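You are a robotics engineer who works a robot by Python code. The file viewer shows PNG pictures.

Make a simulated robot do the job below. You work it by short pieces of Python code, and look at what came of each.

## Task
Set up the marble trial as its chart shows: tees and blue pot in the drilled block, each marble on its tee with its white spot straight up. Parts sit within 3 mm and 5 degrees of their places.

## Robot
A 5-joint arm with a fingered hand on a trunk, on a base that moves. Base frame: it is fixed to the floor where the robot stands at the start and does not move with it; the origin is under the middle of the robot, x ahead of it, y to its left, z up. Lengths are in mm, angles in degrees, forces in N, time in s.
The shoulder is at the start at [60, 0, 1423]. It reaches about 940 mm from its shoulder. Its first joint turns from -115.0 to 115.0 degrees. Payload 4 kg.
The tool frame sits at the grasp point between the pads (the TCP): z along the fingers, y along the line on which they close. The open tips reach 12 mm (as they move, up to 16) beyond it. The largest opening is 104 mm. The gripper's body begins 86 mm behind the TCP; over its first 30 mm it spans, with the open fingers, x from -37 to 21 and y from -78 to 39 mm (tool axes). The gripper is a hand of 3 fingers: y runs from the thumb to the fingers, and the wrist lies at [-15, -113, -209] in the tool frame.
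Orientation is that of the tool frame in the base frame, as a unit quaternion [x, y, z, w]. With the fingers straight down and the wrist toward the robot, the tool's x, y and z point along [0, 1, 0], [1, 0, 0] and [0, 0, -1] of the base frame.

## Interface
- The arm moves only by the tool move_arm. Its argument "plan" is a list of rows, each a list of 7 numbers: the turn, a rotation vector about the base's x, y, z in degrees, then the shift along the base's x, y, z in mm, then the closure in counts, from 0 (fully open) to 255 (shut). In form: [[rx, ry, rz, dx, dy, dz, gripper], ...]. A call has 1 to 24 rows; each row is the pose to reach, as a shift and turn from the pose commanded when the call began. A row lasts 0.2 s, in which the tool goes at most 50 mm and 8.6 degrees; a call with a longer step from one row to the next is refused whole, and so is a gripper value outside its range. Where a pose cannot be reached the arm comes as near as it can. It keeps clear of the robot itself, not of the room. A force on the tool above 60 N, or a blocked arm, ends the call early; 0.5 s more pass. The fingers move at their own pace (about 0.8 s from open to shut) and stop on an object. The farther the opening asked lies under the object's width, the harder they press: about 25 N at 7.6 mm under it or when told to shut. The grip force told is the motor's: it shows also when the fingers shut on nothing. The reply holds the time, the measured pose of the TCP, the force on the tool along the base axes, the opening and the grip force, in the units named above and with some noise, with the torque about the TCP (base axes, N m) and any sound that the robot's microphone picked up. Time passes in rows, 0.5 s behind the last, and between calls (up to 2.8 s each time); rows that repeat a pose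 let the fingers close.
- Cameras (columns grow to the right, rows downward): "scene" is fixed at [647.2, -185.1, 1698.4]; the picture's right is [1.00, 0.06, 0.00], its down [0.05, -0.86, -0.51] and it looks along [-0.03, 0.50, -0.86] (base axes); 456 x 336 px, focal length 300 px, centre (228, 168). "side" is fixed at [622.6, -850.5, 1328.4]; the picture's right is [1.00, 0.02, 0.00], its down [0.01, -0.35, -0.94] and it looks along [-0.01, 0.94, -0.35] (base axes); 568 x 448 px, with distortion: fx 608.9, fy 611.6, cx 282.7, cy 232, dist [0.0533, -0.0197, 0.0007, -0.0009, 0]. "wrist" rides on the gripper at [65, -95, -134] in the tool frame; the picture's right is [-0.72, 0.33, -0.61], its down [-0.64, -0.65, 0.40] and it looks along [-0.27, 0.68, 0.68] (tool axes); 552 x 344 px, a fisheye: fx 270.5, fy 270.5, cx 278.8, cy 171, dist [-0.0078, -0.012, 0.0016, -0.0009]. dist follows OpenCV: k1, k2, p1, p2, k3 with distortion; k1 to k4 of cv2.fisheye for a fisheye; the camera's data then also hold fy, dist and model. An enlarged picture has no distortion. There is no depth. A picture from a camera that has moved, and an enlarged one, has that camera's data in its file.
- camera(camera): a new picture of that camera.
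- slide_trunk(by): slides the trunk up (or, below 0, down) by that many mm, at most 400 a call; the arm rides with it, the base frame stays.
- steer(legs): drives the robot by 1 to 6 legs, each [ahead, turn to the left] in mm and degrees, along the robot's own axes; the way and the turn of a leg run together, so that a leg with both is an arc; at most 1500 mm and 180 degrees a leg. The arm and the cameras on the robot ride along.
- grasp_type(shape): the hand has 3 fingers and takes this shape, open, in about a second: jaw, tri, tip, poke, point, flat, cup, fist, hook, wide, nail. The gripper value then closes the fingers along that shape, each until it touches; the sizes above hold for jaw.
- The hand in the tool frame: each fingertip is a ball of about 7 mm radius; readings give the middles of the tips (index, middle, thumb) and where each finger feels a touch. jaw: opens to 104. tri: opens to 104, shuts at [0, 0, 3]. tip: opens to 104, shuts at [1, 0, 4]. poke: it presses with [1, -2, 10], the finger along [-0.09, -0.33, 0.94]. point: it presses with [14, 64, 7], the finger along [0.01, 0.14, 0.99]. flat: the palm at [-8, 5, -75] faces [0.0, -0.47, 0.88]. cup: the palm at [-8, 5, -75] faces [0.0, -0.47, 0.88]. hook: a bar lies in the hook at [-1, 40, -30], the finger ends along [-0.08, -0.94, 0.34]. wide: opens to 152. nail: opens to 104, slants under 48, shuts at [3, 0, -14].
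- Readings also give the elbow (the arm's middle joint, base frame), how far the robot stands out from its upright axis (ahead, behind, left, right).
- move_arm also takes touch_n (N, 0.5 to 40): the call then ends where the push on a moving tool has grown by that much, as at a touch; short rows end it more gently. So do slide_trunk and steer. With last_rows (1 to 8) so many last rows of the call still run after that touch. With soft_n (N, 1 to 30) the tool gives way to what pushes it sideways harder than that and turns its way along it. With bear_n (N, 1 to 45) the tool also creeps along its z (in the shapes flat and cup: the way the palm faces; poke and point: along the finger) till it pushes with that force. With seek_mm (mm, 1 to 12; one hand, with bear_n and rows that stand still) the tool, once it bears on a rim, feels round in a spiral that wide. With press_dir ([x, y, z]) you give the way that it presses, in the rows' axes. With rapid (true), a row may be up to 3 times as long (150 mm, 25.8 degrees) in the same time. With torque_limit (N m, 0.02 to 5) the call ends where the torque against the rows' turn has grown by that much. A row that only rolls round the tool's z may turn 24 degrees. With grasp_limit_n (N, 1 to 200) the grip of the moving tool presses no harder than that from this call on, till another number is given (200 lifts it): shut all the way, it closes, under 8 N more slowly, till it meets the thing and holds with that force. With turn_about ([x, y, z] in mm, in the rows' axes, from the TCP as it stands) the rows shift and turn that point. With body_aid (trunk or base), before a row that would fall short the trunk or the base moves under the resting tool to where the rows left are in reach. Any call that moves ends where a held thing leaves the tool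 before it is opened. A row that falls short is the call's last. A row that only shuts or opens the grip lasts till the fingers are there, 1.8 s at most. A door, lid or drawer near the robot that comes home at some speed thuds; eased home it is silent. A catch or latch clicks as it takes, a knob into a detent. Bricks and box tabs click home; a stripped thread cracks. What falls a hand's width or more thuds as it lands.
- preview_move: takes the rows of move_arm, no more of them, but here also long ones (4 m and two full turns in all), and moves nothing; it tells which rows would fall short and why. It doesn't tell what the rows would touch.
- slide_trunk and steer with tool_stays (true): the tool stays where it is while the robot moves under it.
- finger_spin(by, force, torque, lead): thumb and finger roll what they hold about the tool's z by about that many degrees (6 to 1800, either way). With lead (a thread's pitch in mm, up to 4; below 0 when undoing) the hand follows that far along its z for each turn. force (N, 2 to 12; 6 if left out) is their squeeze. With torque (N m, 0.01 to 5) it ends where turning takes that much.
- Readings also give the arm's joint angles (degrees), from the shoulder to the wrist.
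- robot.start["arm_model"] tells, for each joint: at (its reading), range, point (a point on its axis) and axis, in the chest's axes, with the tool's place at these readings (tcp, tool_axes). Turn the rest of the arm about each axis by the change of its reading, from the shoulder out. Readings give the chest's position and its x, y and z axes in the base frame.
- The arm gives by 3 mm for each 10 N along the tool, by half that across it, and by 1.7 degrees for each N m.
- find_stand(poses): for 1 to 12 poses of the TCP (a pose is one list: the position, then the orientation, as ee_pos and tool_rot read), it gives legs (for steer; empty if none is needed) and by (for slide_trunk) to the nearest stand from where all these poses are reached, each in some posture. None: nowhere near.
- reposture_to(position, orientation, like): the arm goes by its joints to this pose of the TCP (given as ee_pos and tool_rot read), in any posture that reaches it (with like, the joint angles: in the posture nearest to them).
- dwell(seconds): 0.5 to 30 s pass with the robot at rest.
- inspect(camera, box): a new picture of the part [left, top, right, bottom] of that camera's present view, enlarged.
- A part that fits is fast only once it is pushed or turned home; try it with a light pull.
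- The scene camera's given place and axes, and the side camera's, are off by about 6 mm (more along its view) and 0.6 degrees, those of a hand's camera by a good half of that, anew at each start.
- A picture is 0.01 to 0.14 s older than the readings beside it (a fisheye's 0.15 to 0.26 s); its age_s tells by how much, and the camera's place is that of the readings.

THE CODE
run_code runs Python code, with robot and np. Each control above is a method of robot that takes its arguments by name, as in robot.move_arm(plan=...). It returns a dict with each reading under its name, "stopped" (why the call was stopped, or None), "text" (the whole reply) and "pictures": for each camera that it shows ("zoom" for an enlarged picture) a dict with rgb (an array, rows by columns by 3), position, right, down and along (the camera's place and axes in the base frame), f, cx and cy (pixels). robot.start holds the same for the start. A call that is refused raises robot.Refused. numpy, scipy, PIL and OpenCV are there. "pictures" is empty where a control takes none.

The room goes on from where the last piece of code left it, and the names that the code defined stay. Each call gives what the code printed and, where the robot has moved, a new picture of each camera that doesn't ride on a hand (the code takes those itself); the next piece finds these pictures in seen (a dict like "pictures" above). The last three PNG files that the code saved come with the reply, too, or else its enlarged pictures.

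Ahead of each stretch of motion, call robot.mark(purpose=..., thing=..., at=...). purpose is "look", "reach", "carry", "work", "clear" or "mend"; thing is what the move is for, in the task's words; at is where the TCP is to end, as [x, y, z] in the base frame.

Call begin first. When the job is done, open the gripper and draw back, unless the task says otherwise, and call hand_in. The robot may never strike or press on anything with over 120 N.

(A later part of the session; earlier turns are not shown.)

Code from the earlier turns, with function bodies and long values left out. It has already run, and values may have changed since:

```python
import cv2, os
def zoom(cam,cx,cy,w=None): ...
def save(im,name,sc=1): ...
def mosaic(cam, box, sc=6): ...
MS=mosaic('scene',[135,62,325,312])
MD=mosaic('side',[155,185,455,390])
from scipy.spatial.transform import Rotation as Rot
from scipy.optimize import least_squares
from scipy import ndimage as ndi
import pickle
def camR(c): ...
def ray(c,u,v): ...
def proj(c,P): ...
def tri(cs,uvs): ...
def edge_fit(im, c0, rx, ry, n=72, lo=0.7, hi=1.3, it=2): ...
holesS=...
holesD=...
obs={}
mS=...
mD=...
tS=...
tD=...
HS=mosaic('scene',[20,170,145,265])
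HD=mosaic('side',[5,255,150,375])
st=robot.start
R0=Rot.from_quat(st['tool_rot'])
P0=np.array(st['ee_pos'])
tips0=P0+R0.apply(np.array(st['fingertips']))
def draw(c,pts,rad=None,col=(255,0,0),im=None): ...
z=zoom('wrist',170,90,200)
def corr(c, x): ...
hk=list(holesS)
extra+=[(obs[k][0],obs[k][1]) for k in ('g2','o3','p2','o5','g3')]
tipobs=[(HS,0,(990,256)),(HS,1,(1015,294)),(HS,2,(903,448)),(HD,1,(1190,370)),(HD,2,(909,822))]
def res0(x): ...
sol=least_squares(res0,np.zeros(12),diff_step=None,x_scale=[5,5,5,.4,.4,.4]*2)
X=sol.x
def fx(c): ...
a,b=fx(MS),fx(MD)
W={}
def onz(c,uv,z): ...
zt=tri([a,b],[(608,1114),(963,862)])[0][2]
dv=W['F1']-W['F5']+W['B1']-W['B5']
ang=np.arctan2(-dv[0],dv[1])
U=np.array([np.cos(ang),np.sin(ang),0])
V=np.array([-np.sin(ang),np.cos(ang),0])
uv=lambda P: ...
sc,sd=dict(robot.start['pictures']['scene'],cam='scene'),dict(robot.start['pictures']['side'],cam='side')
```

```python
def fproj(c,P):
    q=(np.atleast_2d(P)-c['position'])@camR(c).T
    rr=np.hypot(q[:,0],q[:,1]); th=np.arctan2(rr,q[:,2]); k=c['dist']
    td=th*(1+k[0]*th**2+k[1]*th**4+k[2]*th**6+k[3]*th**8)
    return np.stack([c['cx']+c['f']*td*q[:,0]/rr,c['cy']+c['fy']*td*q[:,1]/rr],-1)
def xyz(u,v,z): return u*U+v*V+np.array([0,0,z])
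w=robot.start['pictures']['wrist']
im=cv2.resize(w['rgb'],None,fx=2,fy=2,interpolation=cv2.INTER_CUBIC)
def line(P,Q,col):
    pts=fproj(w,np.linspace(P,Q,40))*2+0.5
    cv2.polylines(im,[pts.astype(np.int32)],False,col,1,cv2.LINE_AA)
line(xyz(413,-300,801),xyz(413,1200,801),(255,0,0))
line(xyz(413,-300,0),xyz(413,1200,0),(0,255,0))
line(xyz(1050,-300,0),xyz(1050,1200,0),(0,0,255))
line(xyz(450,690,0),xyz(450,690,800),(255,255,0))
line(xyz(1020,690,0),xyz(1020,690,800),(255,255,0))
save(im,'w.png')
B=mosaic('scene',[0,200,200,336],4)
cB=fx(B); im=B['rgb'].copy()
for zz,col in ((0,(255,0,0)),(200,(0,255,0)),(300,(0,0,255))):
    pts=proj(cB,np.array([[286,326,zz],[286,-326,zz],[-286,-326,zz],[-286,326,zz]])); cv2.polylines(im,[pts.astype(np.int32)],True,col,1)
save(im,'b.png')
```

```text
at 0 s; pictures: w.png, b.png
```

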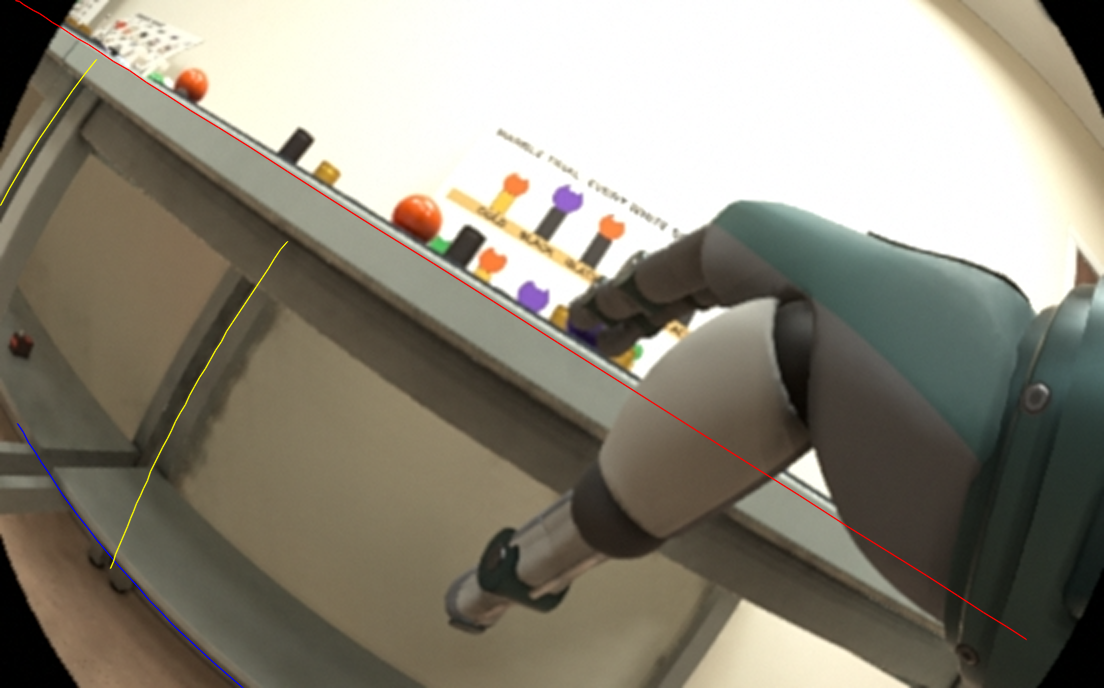

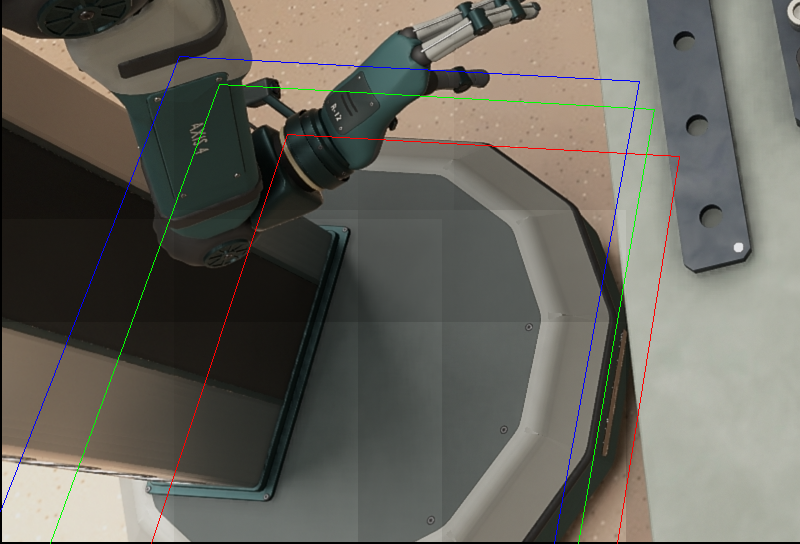

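```python
AM=robot.start['arm_model']
_T=np.array(AM['tool_axes']).T; _T=Rot.from_matrix(_T).as_matrix()
A_=_T.T@np.array(AM['axis'][6]); A_/=np.linalg.norm(A_)
WR=_T.T@(np.array(AM['point'][5])-np.array(AM['tcp']))
def Rarm(yaw,th,ph):  # frame whose x is the roll axis
    return Rot.from_euler('ZYX',[yaw,th,ph],degrees=True)
th0=AM['at'][1]+AM['at'][3]+AM['at'][5]-90
RFIX=Rarm(-AM['at'][0],th0,AM['at'][6]).inv()*Rot.from_matrix(_T)
print(A_,WR,RFIX.as_matrix().round(3))
def Rtool(yaw,th,ph): return Rarm(yaw,th,ph)*RFIX
def angles(R):
    e=(R*RFIX.inv()).as_euler('ZYX',degrees=True); return e
pe=np.array(AM['point'][3])-AM['point'][1]; pw=np.array(AM['point'][5])-AM['point'][3]
hd=np.array([np.cos(np.radians(37.13)),np.sin(np.radians(37.13)),0])
L1=np.hypot(pe@hd,pe[2]);L2=np.hypot(pw@hd,pw[2])
o1=np.degrees(np.arctan2(pe@hd,pe[2]))-AM['at'][1]; o2=np.degrees(np.arctan2(pw@hd,pw[2]))%360-AM['at'][1]-AM['at'][3]
print(L1,L2,o1,o2)
ST={}
def upd(r):
    ST['r']=r; ST['P']=np.array(r['ee_pos'],float); ST['R']=Rot.from_quat(r['tool_rot'])
    ch=np.array(r['chest position'],float); ax=np.array(r['chest axes'],float)
    ST['chest']=ch; ST['head']=np.degrees(np.arctan2(ax[0][1],ax[0][0])); ST['S']=ch+60*ax[0]
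    return r
upd(robot.start)
def pose(P,th,ph,S=None,off=np.zeros(3)):
    # tool orientation with the tool point 'off' at P; returns TCP, R, yaw
    S=ST['S'] if S is None else S
    w=Rtool(0,th,ph).apply(WR-off); d=np.asarray(P,float)-S
    yaw=np.degrees(np.arctan2(d[1],d[0])+np.arcsin(np.clip(w[1]/np.hypot(d[0],d[1]),-1,1)))
    R=Rtool(yaw,th,ph)
    return np.asarray(P,float)-R.apply(off),R,yaw
def joints(P,th,ph,S=None,head=None,off=np.zeros(3)):
    S=ST['S'] if S is None else S; head=ST['head'] if head is None else head
    T,R,yaw=pose(P,th,ph,S,off); w=T+R.apply(WR)-S
    h=w[0]*np.cos(np.radians(yaw))+w[1]*np.sin(np.radians(yaw)); D=np.hypot(h,w[2])
    c=(D*D-L1*L1-L2*L2)/(2*L1*L2)
    if abs(c)>1: return None
    e=np.arccos(c); a=np.degrees(np.arctan2(h,w[2])-np.arctan2(L2*np.sin(e),L1+L2*np.cos(e)))
    q2=a-o1; q4=a+np.degrees(e)-o2-q2
    return np.array([head-yaw,q2,q4,th+90-q2-q4,ph])
e=angles(ST['R']); print(e, pose(ST['P'],e[1],e[2])[2], joints(ST['P'],e[1],e[2]))
def thph(n):
    # pitch and roll for which the tool direction n points straight up
    m=RFIX.apply(np.asarray(n,float)/np.linalg.norm(n))
    return np.degrees(np.arcsin(-m[0])),np.degrees(np.arctan2(m[1],m[2]))
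TH0,PH0=thph([0,0,-1]); print(TH0,PH0)
```

```text
[4.40162917e-05 6.01806888e-01 7.98641639e-01] [ -15.03669467 -113.44872756 -209.20567399] [[ 0.     0.602  0.799]
 [ 1.    -0.     0.   ]
 [ 0.     0.799 -0.602]]
341.4425113860782 356.61104357380924 6.273056513819597 -6.012912164691578
[37.23983677 -4.05288719  5.60257146] 37.175434991520206 [ -37.17543499  148.53109252   52.46201776 -115.04599748    5.60257146]
52.997752220121015 -0.005649758944001751
at 0 s; pictures: none, as the robot has not moved
```

```python
e=angles(ST['R']); CMD={'P':ST['P'].copy(),'R':ST['R'],'g':0}
LOG=[]
def brief(r):
    e=angles(Rot.from_quat(r['tool_rot']))
    print('t',r['time_s'],'P',r['ee_pos'],'err',(np.array(r['ee_pos'])-CMD['P']).round(1),'ang',e.round(1),'rerr',np.degrees((Rot.from_quat(r['tool_rot'])*CMD['R'].inv()).as_rotvec()).round(2),'F',r['wrist_force'],'open',r['opening'],'gf',r['grasp_force'],'stop',r['stopped'])
    std=('time_s','ee_pos','tool_rot','wrist_force','ft_torque','opening','grasp_force','shape','joint angles','elbow','trunk travel','robot x','stands out','chest')
    for l in r['text'].split('\n'):
        if l and not l.startswith(std): print('   ',l)
def path(wps,off=np.zeros(3),v=42,w=7.5,blend=25,g0=None,slow_end=0):
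    # wps: (P,th,ph,grip); P is where the tool point 'off' goes. Smooth path, eased at both ends.
    e=angles(CMD['R'])
    pts=[np.r_[CMD['P']+CMD['R'].apply(off),e[1],e[2],CMD['g'] if g0 is None else g0]]+[np.r_[p[0],p[1],p[2],p[3]] for p in wps]
    pts=np.array(pts,float)
    def ln(a,b): return max(np.linalg.norm(a[:3]-b[:3]),np.linalg.norm(a[3:5]-b[3:5])*v/w,1e-3)
    dense=[pts[0]]
    for i in range(1,len(pts)-1):
        a,b,c=pts[i-1:i+2]; la,lc=ln(a,b),ln(b,c)
        p=b+(a-b)*min(blend/la,0.45); q=b+(c-b)*min(blend/lc,0.45)
        dense+=list(np.linspace(dense[-1],p,25)[1:])
        dense+=[(1-t)**2*p+2*t*(1-t)*b+t*t*q for t in np.linspace(0,1,15)[1:]]
    dense+=list(np.linspace(dense[-1],pts[-1],40)[1:]); dense=np.array(dense)
    ps=[pose(d[:3],d[3],d[4],off=off) for d in dense]
    ds=[max(np.linalg.norm(ps[i+1][0]-ps[i][0])/v,np.degrees((ps[i+1][1]*ps[i][1].inv()).magnitude())/w,1e-5) for i in range(len(ps)-1)]
    s=np.r_[0,np.cumsum(ds)]; Ltot=s[-1]
    n=1
    while True:
        k=np.arange(n); prof=np.minimum(1,np.minimum((k+1)*0.4,(n-k)*0.4 if not slow_end else ((n-k)/(slow_end+1.))**1.5))
        if prof.sum()>=Ltot: break
        n+=1
    ss=np.cumsum(prof)/prof.sum()*Ltot
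    D=np.stack([np.interp(ss,s,dense[:,j]) for j in range(6)],-1)
    out=[]
    for d in D:
        T,R,_=pose(d[:3],d[3],d[4],off=off); out.append((T,R,d[5],joints(d[:3],d[3],d[4],off=off)))
    return out
LIM=np.array([[-112,112],[-18,155],[14,147],[-115.3,115],[-172,172]])
def rows_of(ps): return [[*np.degrees((R*CMD['R'].inv()).as_rotvec()).tolist(),*(T-CMD['P']).tolist(),int(round(g))] for T,R,g,*_ in ps]
def run(ps,hold=0,quiet=False,**kw):
    for p in ps:
        if len(p)>3: assert p[3] is not None and np.all(p[3]>=LIM[:,0]) and np.all(p[3]<=LIM[:,1]),('limits',p[0],p[3])
    ps=list(ps)+[ps[-1]]*hold
    while ps:
        n=len(ps) if len(ps)<=24 else min(24,int(np.ceil(len(ps)/np.ceil(len(ps)/24))))
        part,ps=ps[:n],ps[n:]
        r=upd(robot.move_arm(plan=rows_of(part),**kw)); LOG.append(r)
        CMD.update(P=part[-1][0].copy(),R=part[-1][1],g=part[-1][2])
        if r['stopped']:
            brief(r); CMD.update(P=ST['P'].copy(),R=ST['R']); return r
    if not quiet: brief(r)
    return r
def go(wps,hold=0,off=np.zeros(3),v=42,w=7.5,blend=25,slow_end=0,g0=None,**kw):
    return run(path(wps,off,v,w,blend,g0,slow_end),hold,**kw)
ps=path([([283,192,880],15,3,0),([305,200,1000],42,0,0)],blend=60)
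for T,R,g,q in ps: print(uv(T).round(0),uv(T+R.apply([-11,66,10])).round(0),q.round(0))
print(robot.preview_move(plan=rows_of(ps))['text'])
```

```text
[323. 101. 768.] [372. 103. 814.] [ -37.  143.   63. -118.    5.]
[324. 101. 797.] [376. 105. 841.] [ -37.  134.   79. -120.    5.]
[325. 102. 834.] [381. 107. 873.] [ -37.  124.   95. -121.    4.]
[328. 102. 871.] [386. 110. 904.] [ -37.  115.  108. -119.    3.]
[332. 102. 905.] [394. 112. 931.] [ -37.  105.  120. -114.    2.]
[337. 103. 936.] [401. 113. 955.] [ -37.   95.  129. -107.    2.]
[343. 103. 965.] [409. 114. 977.] [-37.  85. 137. -97.   1.]
[348. 103. 988.] [414. 115. 994.] [-37.  76. 141. -88.   0.]
[ 350.  103. 1000.] [ 416.  115. 1003.] [-37.  71. 143. -82.   0.]
would fall short: row 1, 2, 3, 4, 5, 6, 7, 8, 9 (row 1: joint 4 at its end (1 is at the shoulder); short by 15.0 mm and 2.0 degrees; another posture of the arm reaches the last pose; with body_aid the robot looks for a place from which the rows are in reach)
fingertips at the last pose, as now bent (base frame): [[348.0, 239.0, 1009.0], [359.0, 226.0, 1008.0], [259.0, 166.0, 987.0]]
at 0 s; pictures: scene, side
```

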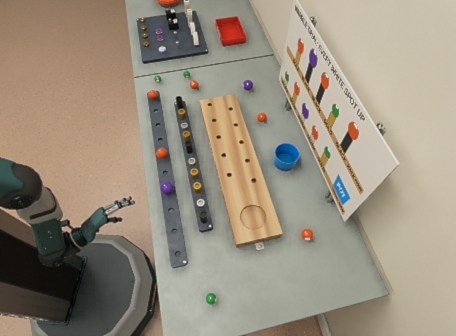

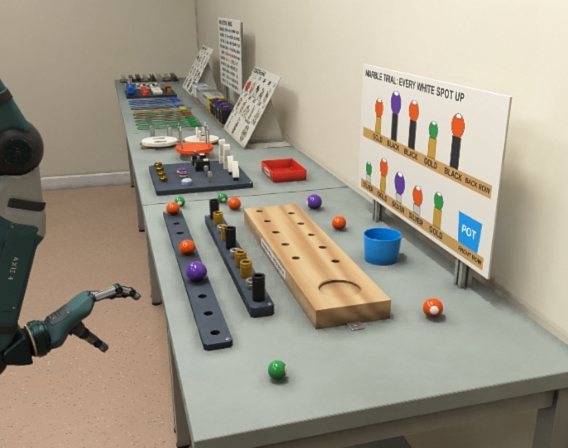

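```python
ps=path([([284,193,790],16,3,0),([298,202,900],33,1,0),([345,235,1030],42,0,0)],blend=60)
for T,R,g,q in ps: print(uv(T).round(0),uv(T+R.apply([-11,66,10])).round(0),q.round(0))
pv=robot.preview_move(plan=rows_of(ps)); print(pv['text'])
```

```text
[324. 101. 758.] [373. 103. 804.] [ -37.  145.   60. -116.    5.]
[325. 102. 768.] [378. 106. 810.] [ -37.  138.   71. -115.    5.]
[327. 102. 782.] [384. 109. 818.] [ -37.  130.   84. -113.    4.]
[330. 103. 807.] [390. 112. 836.] [ -37.  121.   96. -110.    3.]
[335. 105. 843.] [398. 115. 866.] [ -37.  111.  109. -106.    2.]
[342. 107. 880.] [407. 118. 897.] [ -37.  101.  119. -101.    1.]
[353. 110. 917.] [418. 122. 929.] [-37.  92. 127. -95.   1.]
[366. 115. 953.] [432. 127. 962.] [-37.  82. 133. -89.   1.]
[381. 119. 988.] [447. 132. 994.] [-37.  72. 137. -81.   0.]
[ 392.  123. 1016.] [ 459.  136. 1020.] [-37.  65. 140. -74.   0.]
[ 398.  125. 1030.] [ 465.  138. 1033.] [-37.  61. 141. -70.   0.]
every row is in reach
fingertips at the last pose, as now bent (base frame): [[388.0, 275.0, 1039.0], [399.0, 262.0, 1038.0], [300.0, 200.0, 1017.0]]
at 0 s; pictures: scene, side
```

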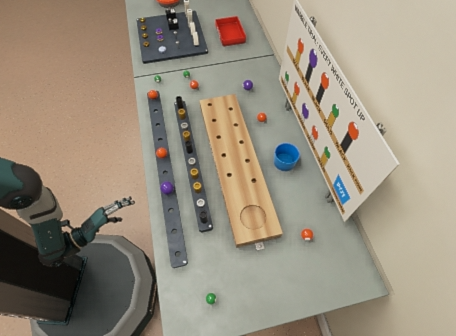

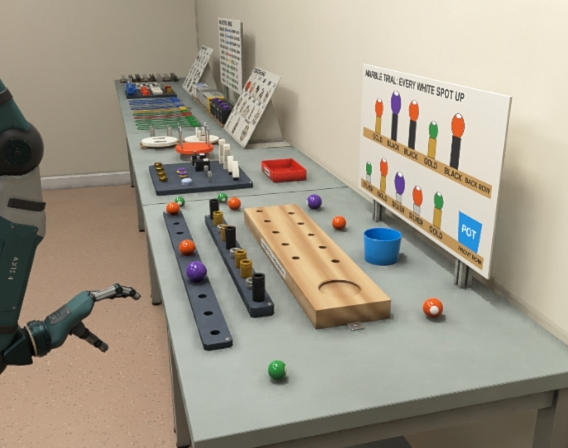

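```python
robot.mark(purpose='reach',thing='black tee',at=[421,597,858])
r=go([([284,193,790],16,3,0),([298,202,900],33,1,60),([345,235,1030],42,0,140)],blend=60)
print(r['text'])
VIEWS=[]
def state():
    return dict(P=ST['P'].copy(),R=ST['R'],tips=np.array(ST['r']['fingertips'],float),t=ST['r']['time_s'])
rw=robot.camera(camera='wrist'); w=rw['pictures']['wrist']; print(rw['text'],[k for k in rw])
save(w['rgb'],'w.png',2)
```

```text
Traceback (most recent call last):
  File "code11", line 3, in <module>
    r=go([([284,193,790],16,3,0),([298,202,900],33,1,60),([345,235,1030],42,0,140)],blend=60)
  File "code9", line 53, in go
    return run(path(wps,off,v,w,blend,g0,slow_end),hold,**kw)
  File "code9", line 41, in run
    if len(p)>3: assert p[3] is not None and np.all(p[3]>=LIM[:,0]) and np.all(p[3]<=LIM[:,1]),('limits',p[0],p[3])
                        ^^^^^^^^^^^^^^^^^^^^^^^^^^^^^^^^^^^^^^^^^^^^^^^^^^^^^^^^^^^^^^^^^^^^^^
AssertionError: ('limits', array([280.62789882, 190.23314775, 757.74887849]), array([ -37.22140827,  144.59971047,   59.59188139, -115.53014686,
          5.25029084]))
at 0 s; pictures: none, as the robot has not moved
```

```python
LIM[3,0]=-115.7
r=go([([284,193,790],16,3,0),([298,202,900],33,1,60),([345,235,1030],42,0,140)],blend=60)
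LIM[3,0]=-114
print(r['text'])
VIEWS=[]
def state():
    return dict(P=ST['P'].copy(),R=ST['R'],tips=np.array(ST['r']['fingertips'],float),t=ST['r']['time_s'])
rw=robot.camera(camera='wrist'); w=rw['pictures']['wrist']; print(rw['text'],[k for k in rw])
print({a:b for a,b in w.items() if a!='rgb'})
save(w['rgb'],'w.png',2)
```

```text
t 2.7 P [346.2, 235.4, 1030.7] err [1.2 0.4 0.7] ang [37.1 42.1  0. ] rerr [-0.05  0.11 -0.17] F [-0.2, -0.2, -0.2] open 52.4 gf 0.0 stop None
    fingertips: [[6.0, 32.4, 3.4], [-11.3, 33.1, 4.0], [1.0, -34.0, 2.9]]
    joints allow a turn about the tool's z of: [0.0, 0.0]
time_s: 2.7
ee_pos: [346.2, 235.4, 1030.7]
tool_rot: [0.444, 0.891, 0.085, 0.042]
wrist_force: [-0.2, -0.2, -0.2]
ft_torque: [0.01, -0.02, 0.01]
opening: 52.4
grasp_force: 0.0
shape: jaw
fingertips: [[6.0, 32.4, 3.4], [-11.3, 33.1, 4.0], [1.0, -34.0, 2.9]]
joint angles: [-37.1, 60.3, 0.0, 141.1, 0.0, -69.2, 0.0]
elbow: [309.5, 187.2, 1556.3]
joints allow a turn about the tool's z of: [0.0, 0.0]
trunk travel left (down, up): [-936.0, 54.0]
robot x, y, heading: [0.1, -0.6, 0.1]
stands out: [405.0, 286.0, 326.0, 326.0]
chest position: [-0.1, -0.3, 1423.1]
chest axes: [[1.0, 0.0, 0.0], [0.0, 1.0, -0.0002], [0.0, 0.0002, 1.0]]
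taken ['stopped', 'text', 'taken', 'pictures']
{'position': array([ 213.5,  216.5, 1145. ]), 'right': array([ 0.5963, -0.4505,  0.6644]), 'down': array([-0.0638, -0.8517, -0.5202]), 'along': array([ 0.8002,  0.2677, -0.5366]), 'f': 270.5, 'cx': 278.8, 'cy': 171.0, 'fy': 270.5, 'dist': array([-0.0078, -0.012 ,  0.0016, -0.0009]), 'model': 'fisheye', 'age_s': 0.208}
at 3 s; pictures: scene, side, w.png
```

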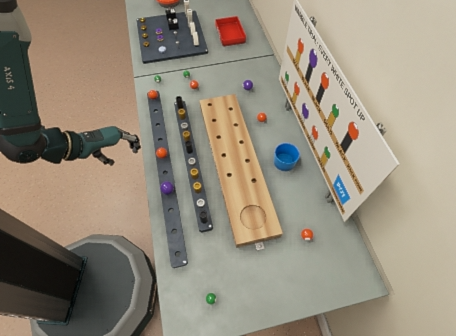

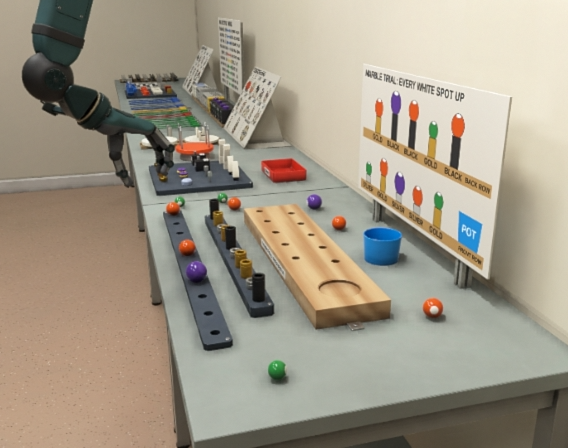

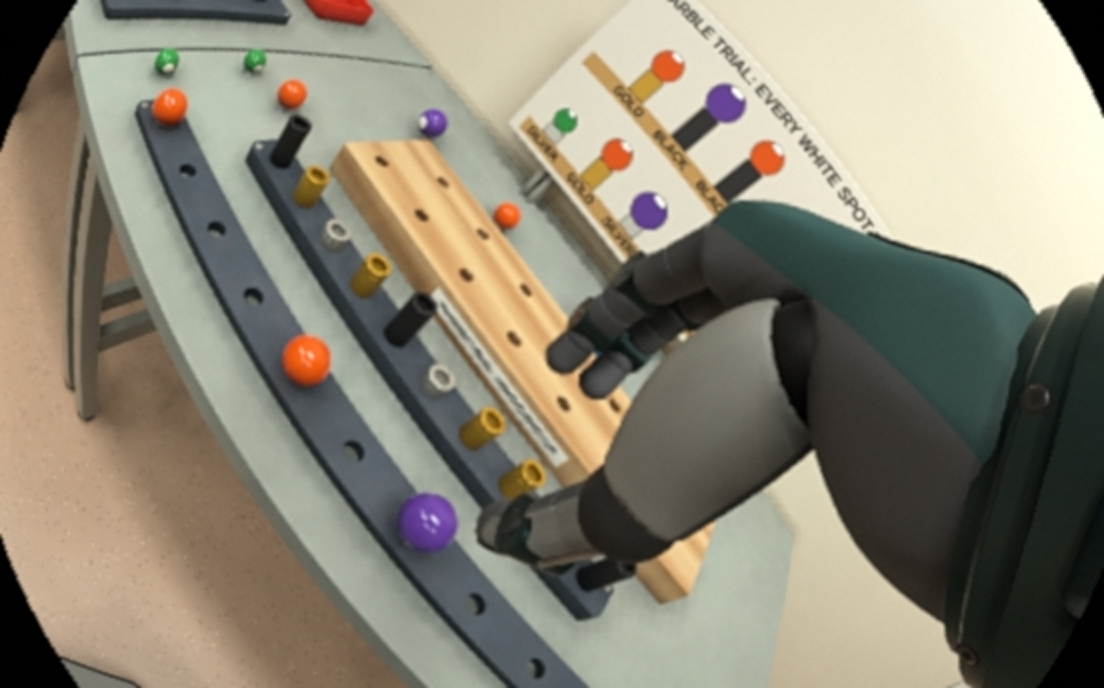

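```python
DIM={'scene':(456,336),'side':(568,448),'wrist':(552,344)}
XW=np.zeros(6)   # wrist camera correction in its own axes
def fixc(c):
    if c['cam']!='wrist': return fx(c)
    d=dict(c); M=camR(c)
    d['position']=c['position']+M.T@XW[:3]
    M2=Rot.from_rotvec(np.radians(XW[3:])).as_matrix().T@M
    d['right'],d['down'],d['along']=M2
    return d
BASE={k:dict(robot.start['pictures'][k],cam=k) for k in ('scene','side')}
def wrist_now():
    BASE['wrist']=dict(robot.camera(camera='wrist')['pictures']['wrist'],cam='wrist'); return BASE['wrist']
def pix(cam,P):
    c=fixc(BASE[cam])
    if cam=='wrist': return fproj(c,P)[0]
    q=(np.asarray(P,float)-c['position'])@camR(c).T; x,y=q[0]/q[2],q[1]/q[2]
    k=c.get('dist',np.zeros(5)); r2=x*x+y*y; s=1+k[0]*r2+k[1]*r2*r2
    return np.array([c['cx']+c['f']*x*s,c['cy']+c.get('fy',c['f'])*y*s])
def look(cam,P,mm=0):
    Wd,Hd=DIM[cam]; u=pix(cam,P); D=np.linalg.norm(np.asarray(P)-BASE[cam]['position'])
    if not(3<u[0]<Wd-3 and 3<u[1]<Hd-3): return None
    h=max(Hd/6,mm*BASE[cam]['f']/D); w=max(Wd/6,h)
    if cam=='wrist': w=h=max(Wd/6*0.8,h)
    box=[int(max(0,u[0]-w/2)),int(max(0,u[1]-h/2)),int(min(Wd,u[0]+w/2)),int(min(Hd,u[1]+h/2))]
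    z=dict(robot.inspect(camera=cam,box=box)['pictures']['zoom']); z['cam']=cam; return z
def sample(c,pts):
    u=proj(c,pts).astype(np.float32)
    return cv2.remap(c['rgb'],u[...,0],u[...,1],cv2.INTER_CUBIC)
def facing(c,P,half,n=200):
    # picture resampled on the plane through P that faces the camera; e1 right, e2 down
    d=np.asarray(P,float)-c['position']; d/=np.linalg.norm(d)
    e1=np.cross(d,[0,0,1.]); e1/=np.linalg.norm(e1); e2=np.cross(d,e1)
    t=np.linspace(-half,half,n); G=P+t[None,:,None]*e1+t[:,None,None]*e2
    return sample(c,G),e1,e2,2*half/(n-1)
def flat(c,P,half,n=200):
    t=np.linspace(-half,half,n); e1,e2=-V,-U
    G=P+t[None,:,None]*e1+t[:,None,None]*e2
    return sample(c,G),e1,e2,2*half/(n-1)
def circ_fit(im,r0,c0=None,band=0.3,fixr=False,feat=None,its=(1,0.5,0.3),sign=0):
    n=im.shape[0]; c=np.array([(n-1)/2]*2) if c0 is None else np.array(c0,float); r=r0
    F=im.astype(np.float32) if feat is None else feat(im.astype(np.float32))
    if F.ndim==2: F=F[...,None]
    F=np.stack([cv2.GaussianBlur(F[...,k],(0,0),1.0) for k in range(F.shape[2])],-1)
    a=np.linspace(0,2*np.pi,120,endpoint=False)
    for s in its:
        t=np.linspace(1-band*s,1+band*s,61)*r
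        x=c[0]+np.cos(a)[:,None]*t; y=c[1]+np.sin(a)[:,None]*t
        v=np.stack([ndi.map_coordinates(F[...,k],[y,x],order=1,mode='nearest') for k in range(F.shape[2])],-1)
        gr=np.gradient(v,axis=1)
        g=np.linalg.norm(gr,axis=2) if not sign else sign*gr.sum(2)
        g=ndi.gaussian_filter1d(g,1.0/(t[1]-t[0]),axis=1,mode='nearest')
        i=g.argmax(1); pts=np.stack([x[np.arange(120),i],y[np.arange(120),i]],-1); gm=g.max(1)
        ok=(i>0)&(i<60)&(gm>0.25*np.percentile(gm,75))
        if ok.sum()<15: return c,r,0.,pts
        best=None; rng=np.random.default_rng(0); Q=pts[ok]
        for _ in range(150):
            p=Q[rng.choice(len(Q),3,replace=False)]
            Am=2*(p[1:]-p[0]); 
            if abs(np.linalg.det(Am))<50: continue
            cc=np.linalg.solve(Am,(p[1:]**2).sum(1)-(p[0]**2).sum()); rr=np.linalg.norm(p[0]-cc)
            if abs(rr/r0-1)>(0.04 if fixr else 0.15): continue
            sc_=np.exp(-((np.linalg.norm(Q-cc,axis=1)-rr)/(0.02*r0))**2).sum()
            if best is None or sc_>best[0]: best=(sc_,cc,rr)
        if best is None: return c,r,0.,pts
        o=least_squares(lambda x:np.linalg.norm(Q-x[:2],axis=1)-(r0 if fixr else x[2]),np.r_[best[1],best[2]],loss='cauchy',f_scale=0.012*r0)
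        c=o.x[:2]; r=r0 if fixr else o.x[2]
    return c,r,(np.abs(o.fun)<0.03*r0).sum()/120,pts
def chroma(F):
    s=F.sum(2,keepdims=True)+40
    return np.concatenate([F/s*400,np.log(s)*12],-1)
def meas(c,P,rad,kind,band=0.3,fixr=False,sign=0):
    # returns a point on the ray through the feature's middle, radius there, quality, picture
    P=np.asarray(P,float); cc=fixc(c)
    for it in range(2):
        im,e1,e2,s=(facing if kind=='ball' else flat)(cc,P,rad*1.7,160)
        ce,r,q,pts=circ_fit(im,rad/s,band=band if it==0 else 0.15,fixr=fixr,feat=chroma if kind=='ball' else None,sign=sign)
        P=P+(ce[0]-79.5)*s*e1+(ce[1]-79.5)*s*e2
    im=im.copy(); cv2.circle(im,(int(ce[0]*16),int(ce[1]*16)),int(r*16),(255,255,0),1,cv2.LINE_AA,4)
    return P,r*s,q,im
def tile(ims,name,n=8,labels=None):
    ims=[i.copy() for i in ims]
    if labels:
        for i,l in zip(ims,labels): cv2.putText(i,str(l),(2,12),0,0.42,(255,255,255),2,cv2.LINE_AA); cv2.putText(i,str(l),(2,12),0,0.42,(0,0,0),1,cv2.LINE_AA)
    n=min(n,len(ims))
    while len(ims)%n: ims.append(np.zeros_like(ims[0]))
    save(np.vstack([np.hstack(ims[i:i+n]) for i in range(0,len(ims),n)]),name)
RAD={'g':14,'o':17.5,'p':20.5}
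OBS=[]
def add_obs(c,name,P,view,wgt=1):
    cc=fixc(c); d=camR(cc)@(P-cc['position']); d/=np.linalg.norm(d)
    OBS.append(dict(cam=c['cam'],pos=np.array(c['position'],float),M=camR(c),d=d,name=name,view=view,w=wgt))
ims=[];lb=[]
for c in (MS,MD):
    for k in hk+list(mS):
        ball=k[0] in 'gop'
        P,r,q,im=meas(c,W[k],RAD[k[0]] if ball else 8.2,'ball' if ball else 'hole',band=0.2)
        ims.append(im); lb.append(f'{k} {r:.2f} {q:.2f}'); add_obs(c,k,P,c['cam'],1 if q>0.6 else 0.3)
tile(ims,'t1.png',10,lb)
wrist_now()
ims=[];lb=[];tmp=[]
for k in ['F1','F2','F3','F4','F5','B1','B2','B3']+['g1','g2','o1','o2','p1','o3','o4','p2']:
    ball=k[0] in 'gop'; c=look('wrist',W[k],60)
    P,r,q,im=meas(c,W[k],RAD[k[0]] if ball else 8.2,'ball' if ball else 'hole',band=0.6)
    ims.append(im); lb.append(f'{k} {r:.2f} {q:.2f}'); tmp.append((c,k,P,q)); print(k,(P-W[k]).round(1),c['position'],c['along'])
tile(ims,'t2.png',8,lb)
```

```text
F1 [2.1 5.1 0. ] [ 213.5  216.5 1145. ] [ 0.8002  0.2677 -0.5366]
F2 [2.9 5.  0. ] [ 213.5  216.5 1145. ] [ 0.8002  0.2677 -0.5366]
F3 [3.5 5.  0. ] [ 213.5  216.5 1145. ] [ 0.8002  0.2677 -0.5366]
F4 [4.3 4.6 0. ] [ 213.5  216.5 1145. ] [ 0.8002  0.2677 -0.5366]
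F5 [5.3 3.9 0. ] [ 213.5  216.5 1145. ] [ 0.8002  0.2677 -0.5366]
B1 [1.7 4.4 0. ] [ 213.5  216.5 1145. ] [ 0.8002  0.2677 -0.5366]
B2 [2.6 4.6 0. ] [ 213.5  216.5 1145. ] [ 0.8002  0.2677 -0.5366]
B3 [3.3 4.4 0. ] [ 213.5  216.5 1145. ] [ 0.8002  0.2677 -0.5366]
g1 [0.7 2.  3.4] [ 213.5  216.5 1145. ] [ 0.8002  0.2677 -0.5366]
g2 [-0.3  1.5  2.4] [ 213.5  216.5 1145. ] [ 0.8002  0.2677 -0.5366]
o1 [2.  1.9 3.1] [ 213.5  216.5 1145. ] [ 0.8002  0.2677 -0.5366]
o2 [0.7 2.  3.6] [ 213.5  216.5 1145. ] [ 0.8002  0.2677 -0.5366]
p1 [0.1 1.3 2.2] [ 213.5  216.5 1145. ] [ 0.8002  0.2677 -0.5366]
o3 [-0.8  2.7  1.6] [ 213.5  216.5 1145. ] [ 0.8002  0.2677 -0.5366]
o4 [4.  2.1 3.2] [ 213.5  216.5 1145. ] [ 0.8002  0.2677 -0.5366]
p2 [3.2 2.6 2.4] [ 213.5  216.5 1145. ] [ 0.8002  0.2677 -0.5366]
at 3 s; pictures: t1.png, t2.png
```

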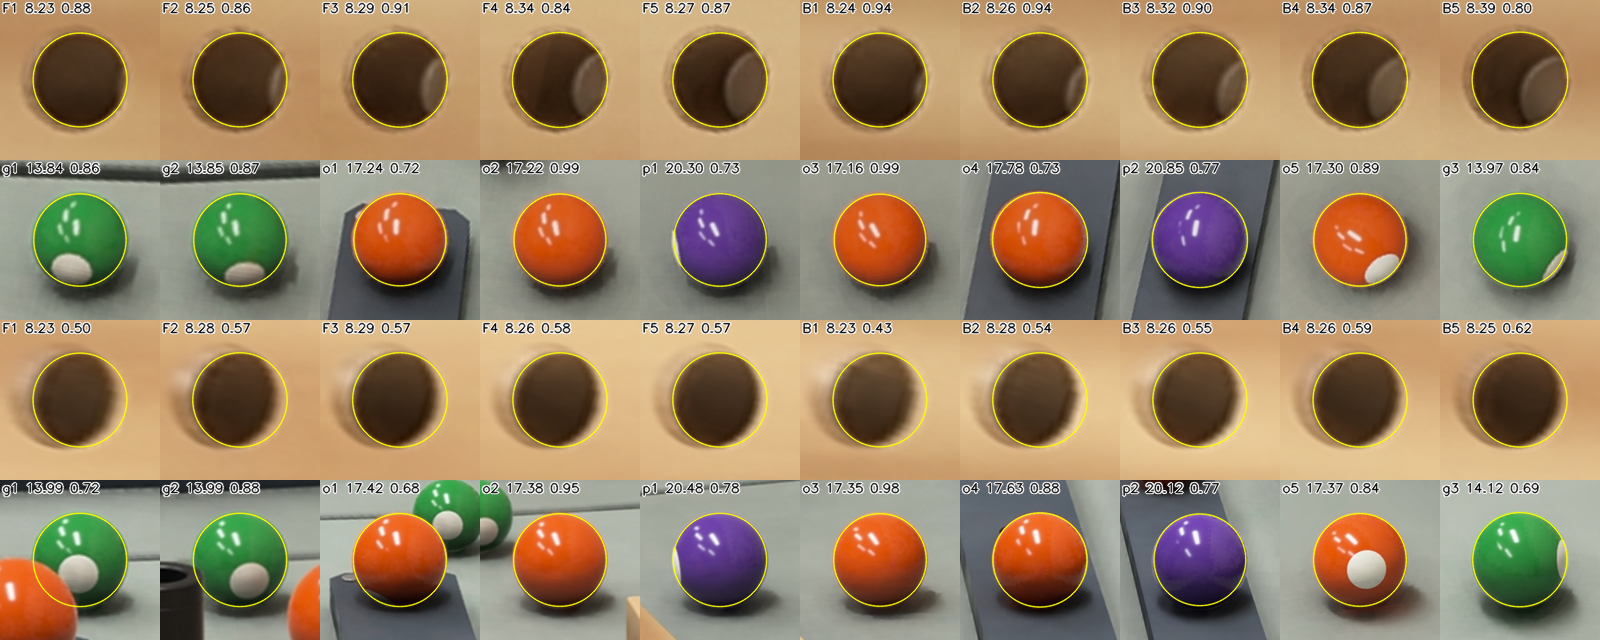

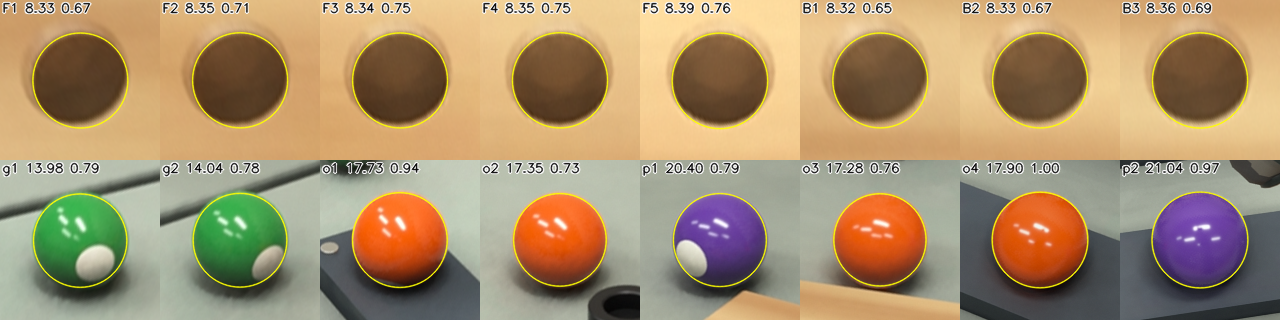

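```python
for c,k,P,q in tmp: add_obs(c,k,P,'w1',1 if q>0.6 else 0.3)
def ride(fn,**kw):
    # base or trunk move: the commanded pose rides with the chest
    h0,c0=ST['head'],ST['chest'].copy()
    r=upd(fn(**kw)); LOG.append(r)
    if not kw.get('tool_stays'):
        Rz=Rot.from_euler('z',ST['head']-h0,degrees=True)
        CMD['P']=ST['chest']+Rz.apply(CMD['P']-c0); CMD['R']=Rz*CMD['R']
    brief(r); print(r['robot x, y, heading'],r['chest position'],r['joint angles']); return r
robot.mark(purpose='reach',thing='black tee',at=[421,597,858])
r=ride(robot.steer,legs=[[0,77],[232,0],[0,-60]])
wrist_now(); save(BASE['wrist']['rgb'],'w.png',2)
```

```text
t 10.4 P [310.2, 555.6, 1029.4] err [ 0.2 -1.2 -1.2] ang [54.4 42.1 -0.2] rerr [-0.17 -0.05 -0.13] F [0.4, -0.1, 0.5] open 47.6 gf 0.1 stop None
    fingertips: [[6.1, 31.1, 3.4], [-10.7, 30.2, 2.8], [0.5, -32.8, 2.3]]
[51.7, 228.4, 17.7] [51.5, 228.8, 1423.7] [-37.2, 60.5, 0.0, 140.9, 0.0, -69.3, 0.0]
at 10 s; pictures: scene, side, w.png
```

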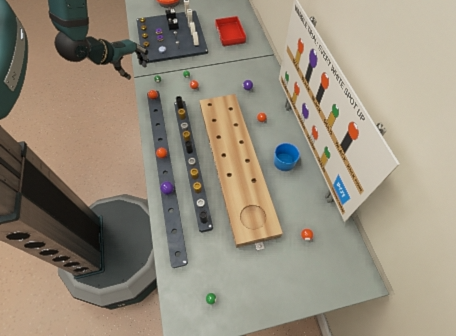

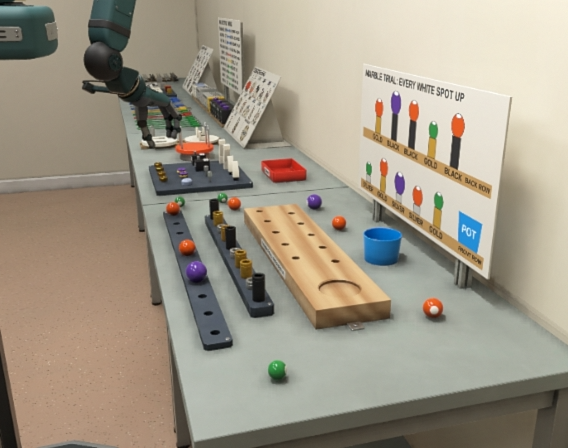

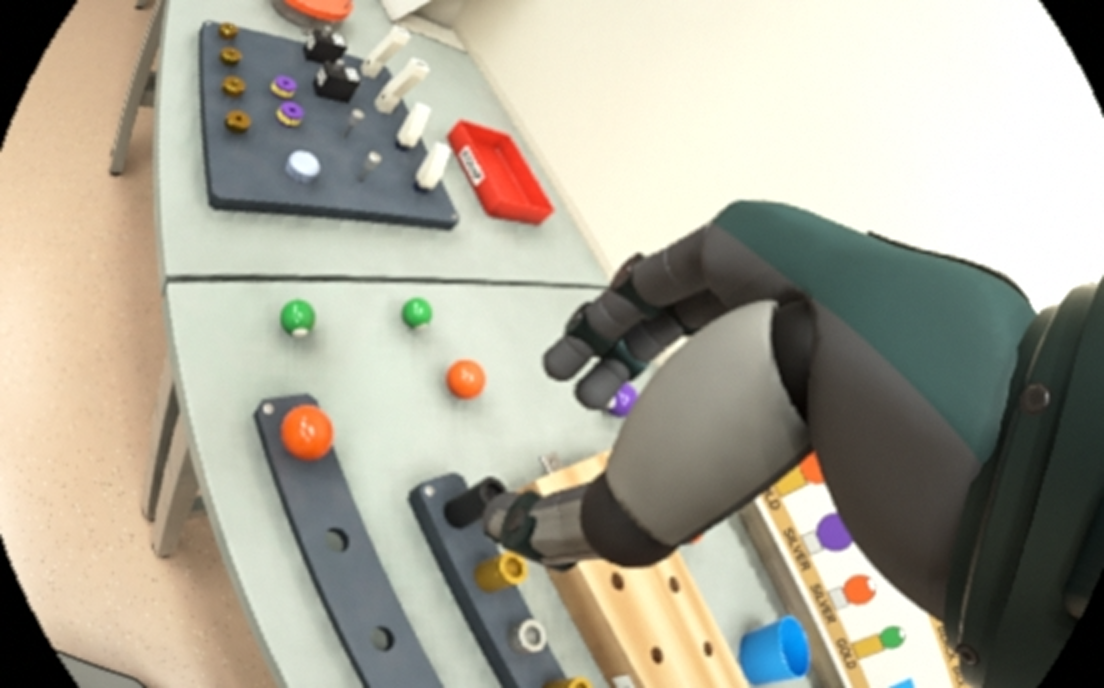

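```python
def view(names,vname,cam='wrist',band=0.5,qmin=0.45,add=True,mm=60):
    ims=[];lb=[];out=[]
    for k in names:
        c=look(cam,W[k],mm)
        if c is None: continue
        if k[0] in 'gop': P,r,q,im=meas(c,W[k],RAD[k[0]],'ball',band=band)
        elif k[0]=='T': P,r,q,im=meas(c,W[k],7.0,'hole',band=band*0.6)
        else: P,r,q,im=meas(c,W[k],8.3,'hole',band=band)
        ims.append(im); lb.append(f'{k} {r:.2f} {q:.2f}'); out.append((c,k,P,q))
        if add and q>qmin: add_obs(c,k,P,vname,1 if q>0.6 else 0.4)
    return ims,lb,out
def BA(show=True):
    global X,XW
    names=sorted({o['name'] for o in OBS}); views=sorted({o['view'] for o in OBS if o['cam']=='wrist'})
    ni={n:i for i,n in enumerate(names)}; vi={n:i for i,n in enumerate(views)}
    pos=np.array([o['pos'] for o in OBS]); M=np.array([o['M'] for o in OBS]); d=np.array([o['d'] for o in OBS]); wg=np.array([o['w'] for o in OBS])
    ip=np.array([ni[o['name']] for o in OBS]); cam=np.array([o['cam'] for o in OBS]); iv=np.array([vi.get(o['view'],0) for o in OBS])
    hs=[ni[k] for k in hk]; tb=[k for k in ('g1','g2','g3','o2','o3','o5','p1') if k in ni]
    def errs(x):
        Pv=x[18:18+6*len(views)].reshape(-1,6); Pt=x[18+6*len(views):].reshape(-1,3)
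        C=pos.copy(); Dd=np.einsum('nji,nj->ni',M,d)
        for cn,xx in (('scene',x[:6]),('side',x[6:12])):
            m=cam==cn; C[m]+=xx[:3]; Dd[m]=Rot.from_rotvec(np.radians(xx[3:])).apply(Dd[m])
        m=cam=='wrist'
        C[m]+=np.einsum('nji,j->ni',M[m],x[12:15])+Pv[iv[m],:3]
        Dd[m]=Rot.from_rotvec(np.radians(Pv[iv[m],3:])).apply(np.einsum('nji,nj->ni',M[m],Rot.from_rotvec(np.radians(x[15:18])).apply(d[m])))
        return np.cross(Pt[ip]-C,Dd),Pv,Pt
    def res(x):
        E,Pv,Pt=errs(x)
        r=[(E*wg[:,None]/0.2).ravel(),(Pv/[.25,.25,.25,.07,.07,.07]).ravel(),x[:12]/np.array([6,6,6,.5,.5,.5]*2),x[12:18]/[3,3,3,.3,.3,.3]]
        r.append((Pt[hs,2]-Pt[hs,2].mean())/0.05)
        zz=np.array([Pt[ni[k],2]-RAD[k[0]] for k in tb]); r.append((zz-zz.mean())/0.3)
        for c,i,uv_ in tipobs:
            cc=corr(c,x[:6] if c['cam']=='scene' else x[6:12]); r.append((proj(cc,tips0[i])-np.array(uv_)/1.5)/3)
        r.append((Pt-np.array([W[k] for k in names])).ravel()/50)
        return np.concatenate(r)
    x0=np.r_[X,XW,np.zeros(6*len(views)),np.array([W[k] for k in names]).ravel()]
    s=least_squares(res,x0,loss='soft_l1',f_scale=2.0,x_scale='jac'); x=s.x
    X=x[:12]; XW=x[12:18]; E,Pv,Pt=errs(x)
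    for k in names: W[k]=Pt[ni[k]].copy()
    if show:
        cov=np.linalg.pinv(s.jac.T@s.jac); sd_=np.sqrt(np.diag(cov))
        print('X',X.round(2),'XW',XW.round(2),'cost',round(s.cost,1),len(OBS))
        print('view',dict(zip(views,Pv.round(2).tolist())))
        print('F3',W['F3'].round(2),'sd',sd_[18+6*len(views):].reshape(-1,3)[ni['F3']].round(2))
        en=np.linalg.norm(E,axis=1); print('rms',np.sqrt((en**2).mean()).round(2),[(o['name'],o['view'],round(e,1)) for o,e in zip(OBS,en) if e>0.6])
BA()
ims,lb,out=view(['g1','g2','o1','o2','F2','F3','B2','B3'],'w2'); BA()
tile(ims,'t1.png',8,lb)
i2=[];l2=[]
for k in tS: W[k]=tri([fx(MS),fx(MD)],[tS[k],tD[k]])[0]
for c in (MS,MD):
    for k in tS:
        P,r,q,im=meas(c,W[k],7.0,'hole',band=0.25); i2.append(im); l2.append(f'{k} {r:.2f} {q:.2f}')
a_,b_,o_=view(['T2','T3'],'w2',add=False)
tile(i2+a_,'t2.png',10,l2+b_)
print({k:uv(v).round(1).tolist() for k,v in W.items()})
```

```text
X [ 2.94  4.97 -3.03  0.19  0.06 -0.16  0.14 -6.75  0.16 -0.03  0.35  0.17] XW [-4.39  5.9  -0.5   0.25  0.42  0.21] cost 13.2 56
view {'w1': [-0.02, -0.01, -0.03, 0.02, -0.02, -0.01]}
F3 [580.16 448.34 838.46] sd [1.52 2.07 1.18]
rms 0.1 []
X [ 3.87  5.99 -2.49  0.19  0.01  0.09  4.5  -5.9   0.53 -0.02  0.34  0.41] XW [-3.8   6.68 -0.58  0.31  0.27  0.04] cost 22.1 64
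view {'w1': [-0.09, 0.01, 0.02, 0.13, -0.09, 0.04], 'w2': [0.08, -0.01, -0.05, -0.14, 0.03, -0.04]}
F3 [579.1  449.03 838.86] sd [1.19 1.67 1.14]
rms 0.12 []
{'F1': [683.4, 419.0, 838.9], 'F2': [683.8, 340.7, 838.9], 'F3': [684.2, 262.5, 838.9], 'F4': [684.6, 184.3, 838.9], 'F5': [685.0, 106.0, 838.9], 'B1': [755.9, 380.1, 838.9], 'B2': [756.3, 302.0, 838.9], 'B3': [756.7, 223.7, 838.9], 'B4': [757.1, 145.4, 838.9], 'B5': [757.5, 67.0, 838.9], 'g1': [505.6, 626.1, 816.5], 'g2': [625.7, 627.4, 816.5], 'o1': [478.0, 529.2, 829.6], 'o2': [645.5, 555.6, 819.9], 'p1': [855.7, 501.0, 823.0], 'o3': [863.7, 330.3, 819.8], 'o4': [479.8, 248.5, 829.5], 'p2': [480.3, 107.9, 833.6], 'o5': [867.3, -135.8, 820.0], 'g3': [551.5, -243.5, 816.4], 'T1': [574.3, 450.5, 869.1], 'T2': [574.8, 398.8, 852.8], 'T3': [574.7, 344.5, 837.5], 'T4': [574.8, 292.6, 853.7], 'T5': [574.9, 239.6, 869.5], 'T6': [575.3, 187.4, 837.7], 'T7': [575.8, 135.5, 853.5], 'T8': [575.9, 84.0, 853.3], 'T9': [575.8, 30.9, 837.6], 'T10': [576.5, -20.7, 869.0]}
at 10 s; pictures: t1.png, t2.png
```

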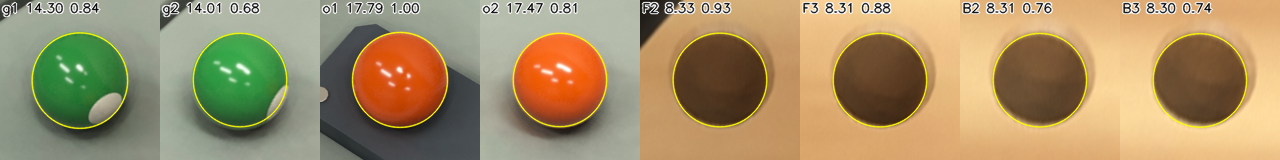

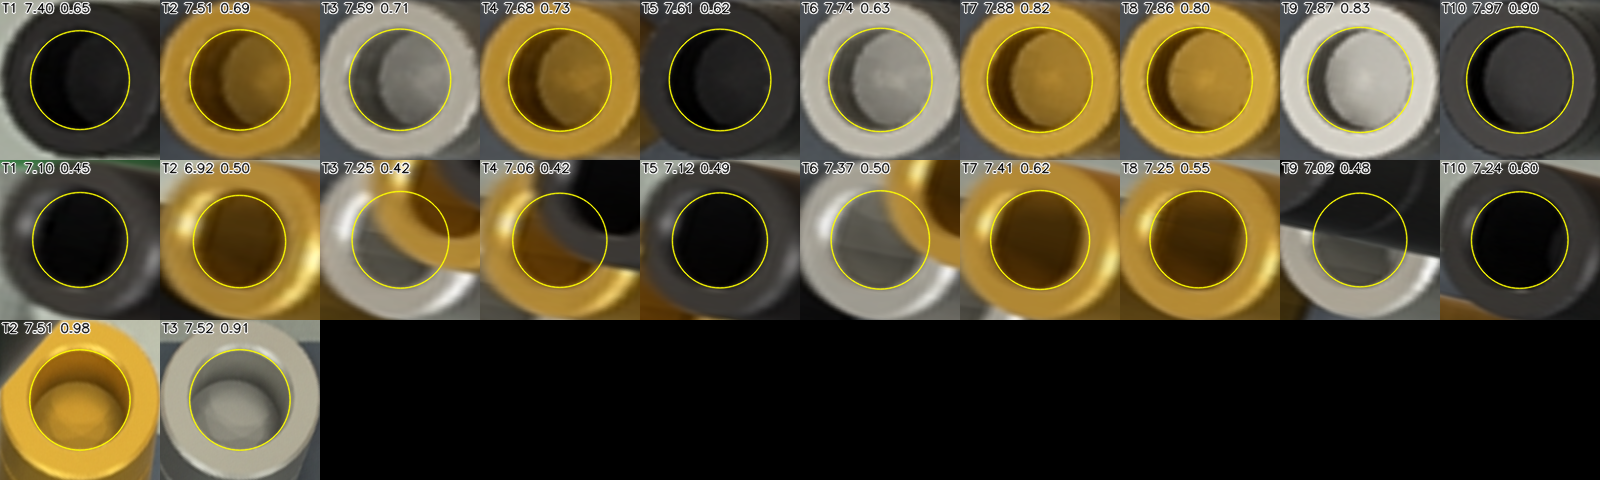

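```python
def tips(): return ST['P']+ST['R'].apply(np.array(ST['r']['fingertips'],float))
def ring(im,P,rad,c,P0,e1,e2,s,col=(255,255,0)):
    # draw ball P on a facing picture centred on P0
    n=im.shape[0]; d=P0-c['position']; D=np.linalg.norm(d); d/=D
    q=P-c['position']; k=D/(q@d); q=c['position']+q*k-P0
    cv2.circle(im,(int(((n-1)/2+q@e1/s)*16),int(((n-1)/2+q@e2/s)*16)),int(rad*k/s*16),col,1,cv2.LINE_AA,4)
def handpic(cams=('scene','side','wrist'),half=50,n=450,P0=None,balls=(),gam=0.6):
    T=tips(); P0=T.mean(0) if P0 is None else P0; out=[]
    for cam in cams:
        c=look(cam,P0,half*2.6)
        if c is None: out.append(np.zeros((n,n,3),np.uint8)); continue
        cc=fixc(c); im,e1,e2,s=facing(cc,P0,half,n)
        im=(255*(im/255.)**gam).astype(np.uint8)
        for t in T: ring(im,t,7,cc,P0,e1,e2,s)
        for P,rad in balls: ring(im,P,rad,cc,P0,e1,e2,s,(0,255,255))
        out.append(im)
    return out
tile(handpic(n=600),'t1.png')
```

```text
at 10 s; pictures: t1.png
```

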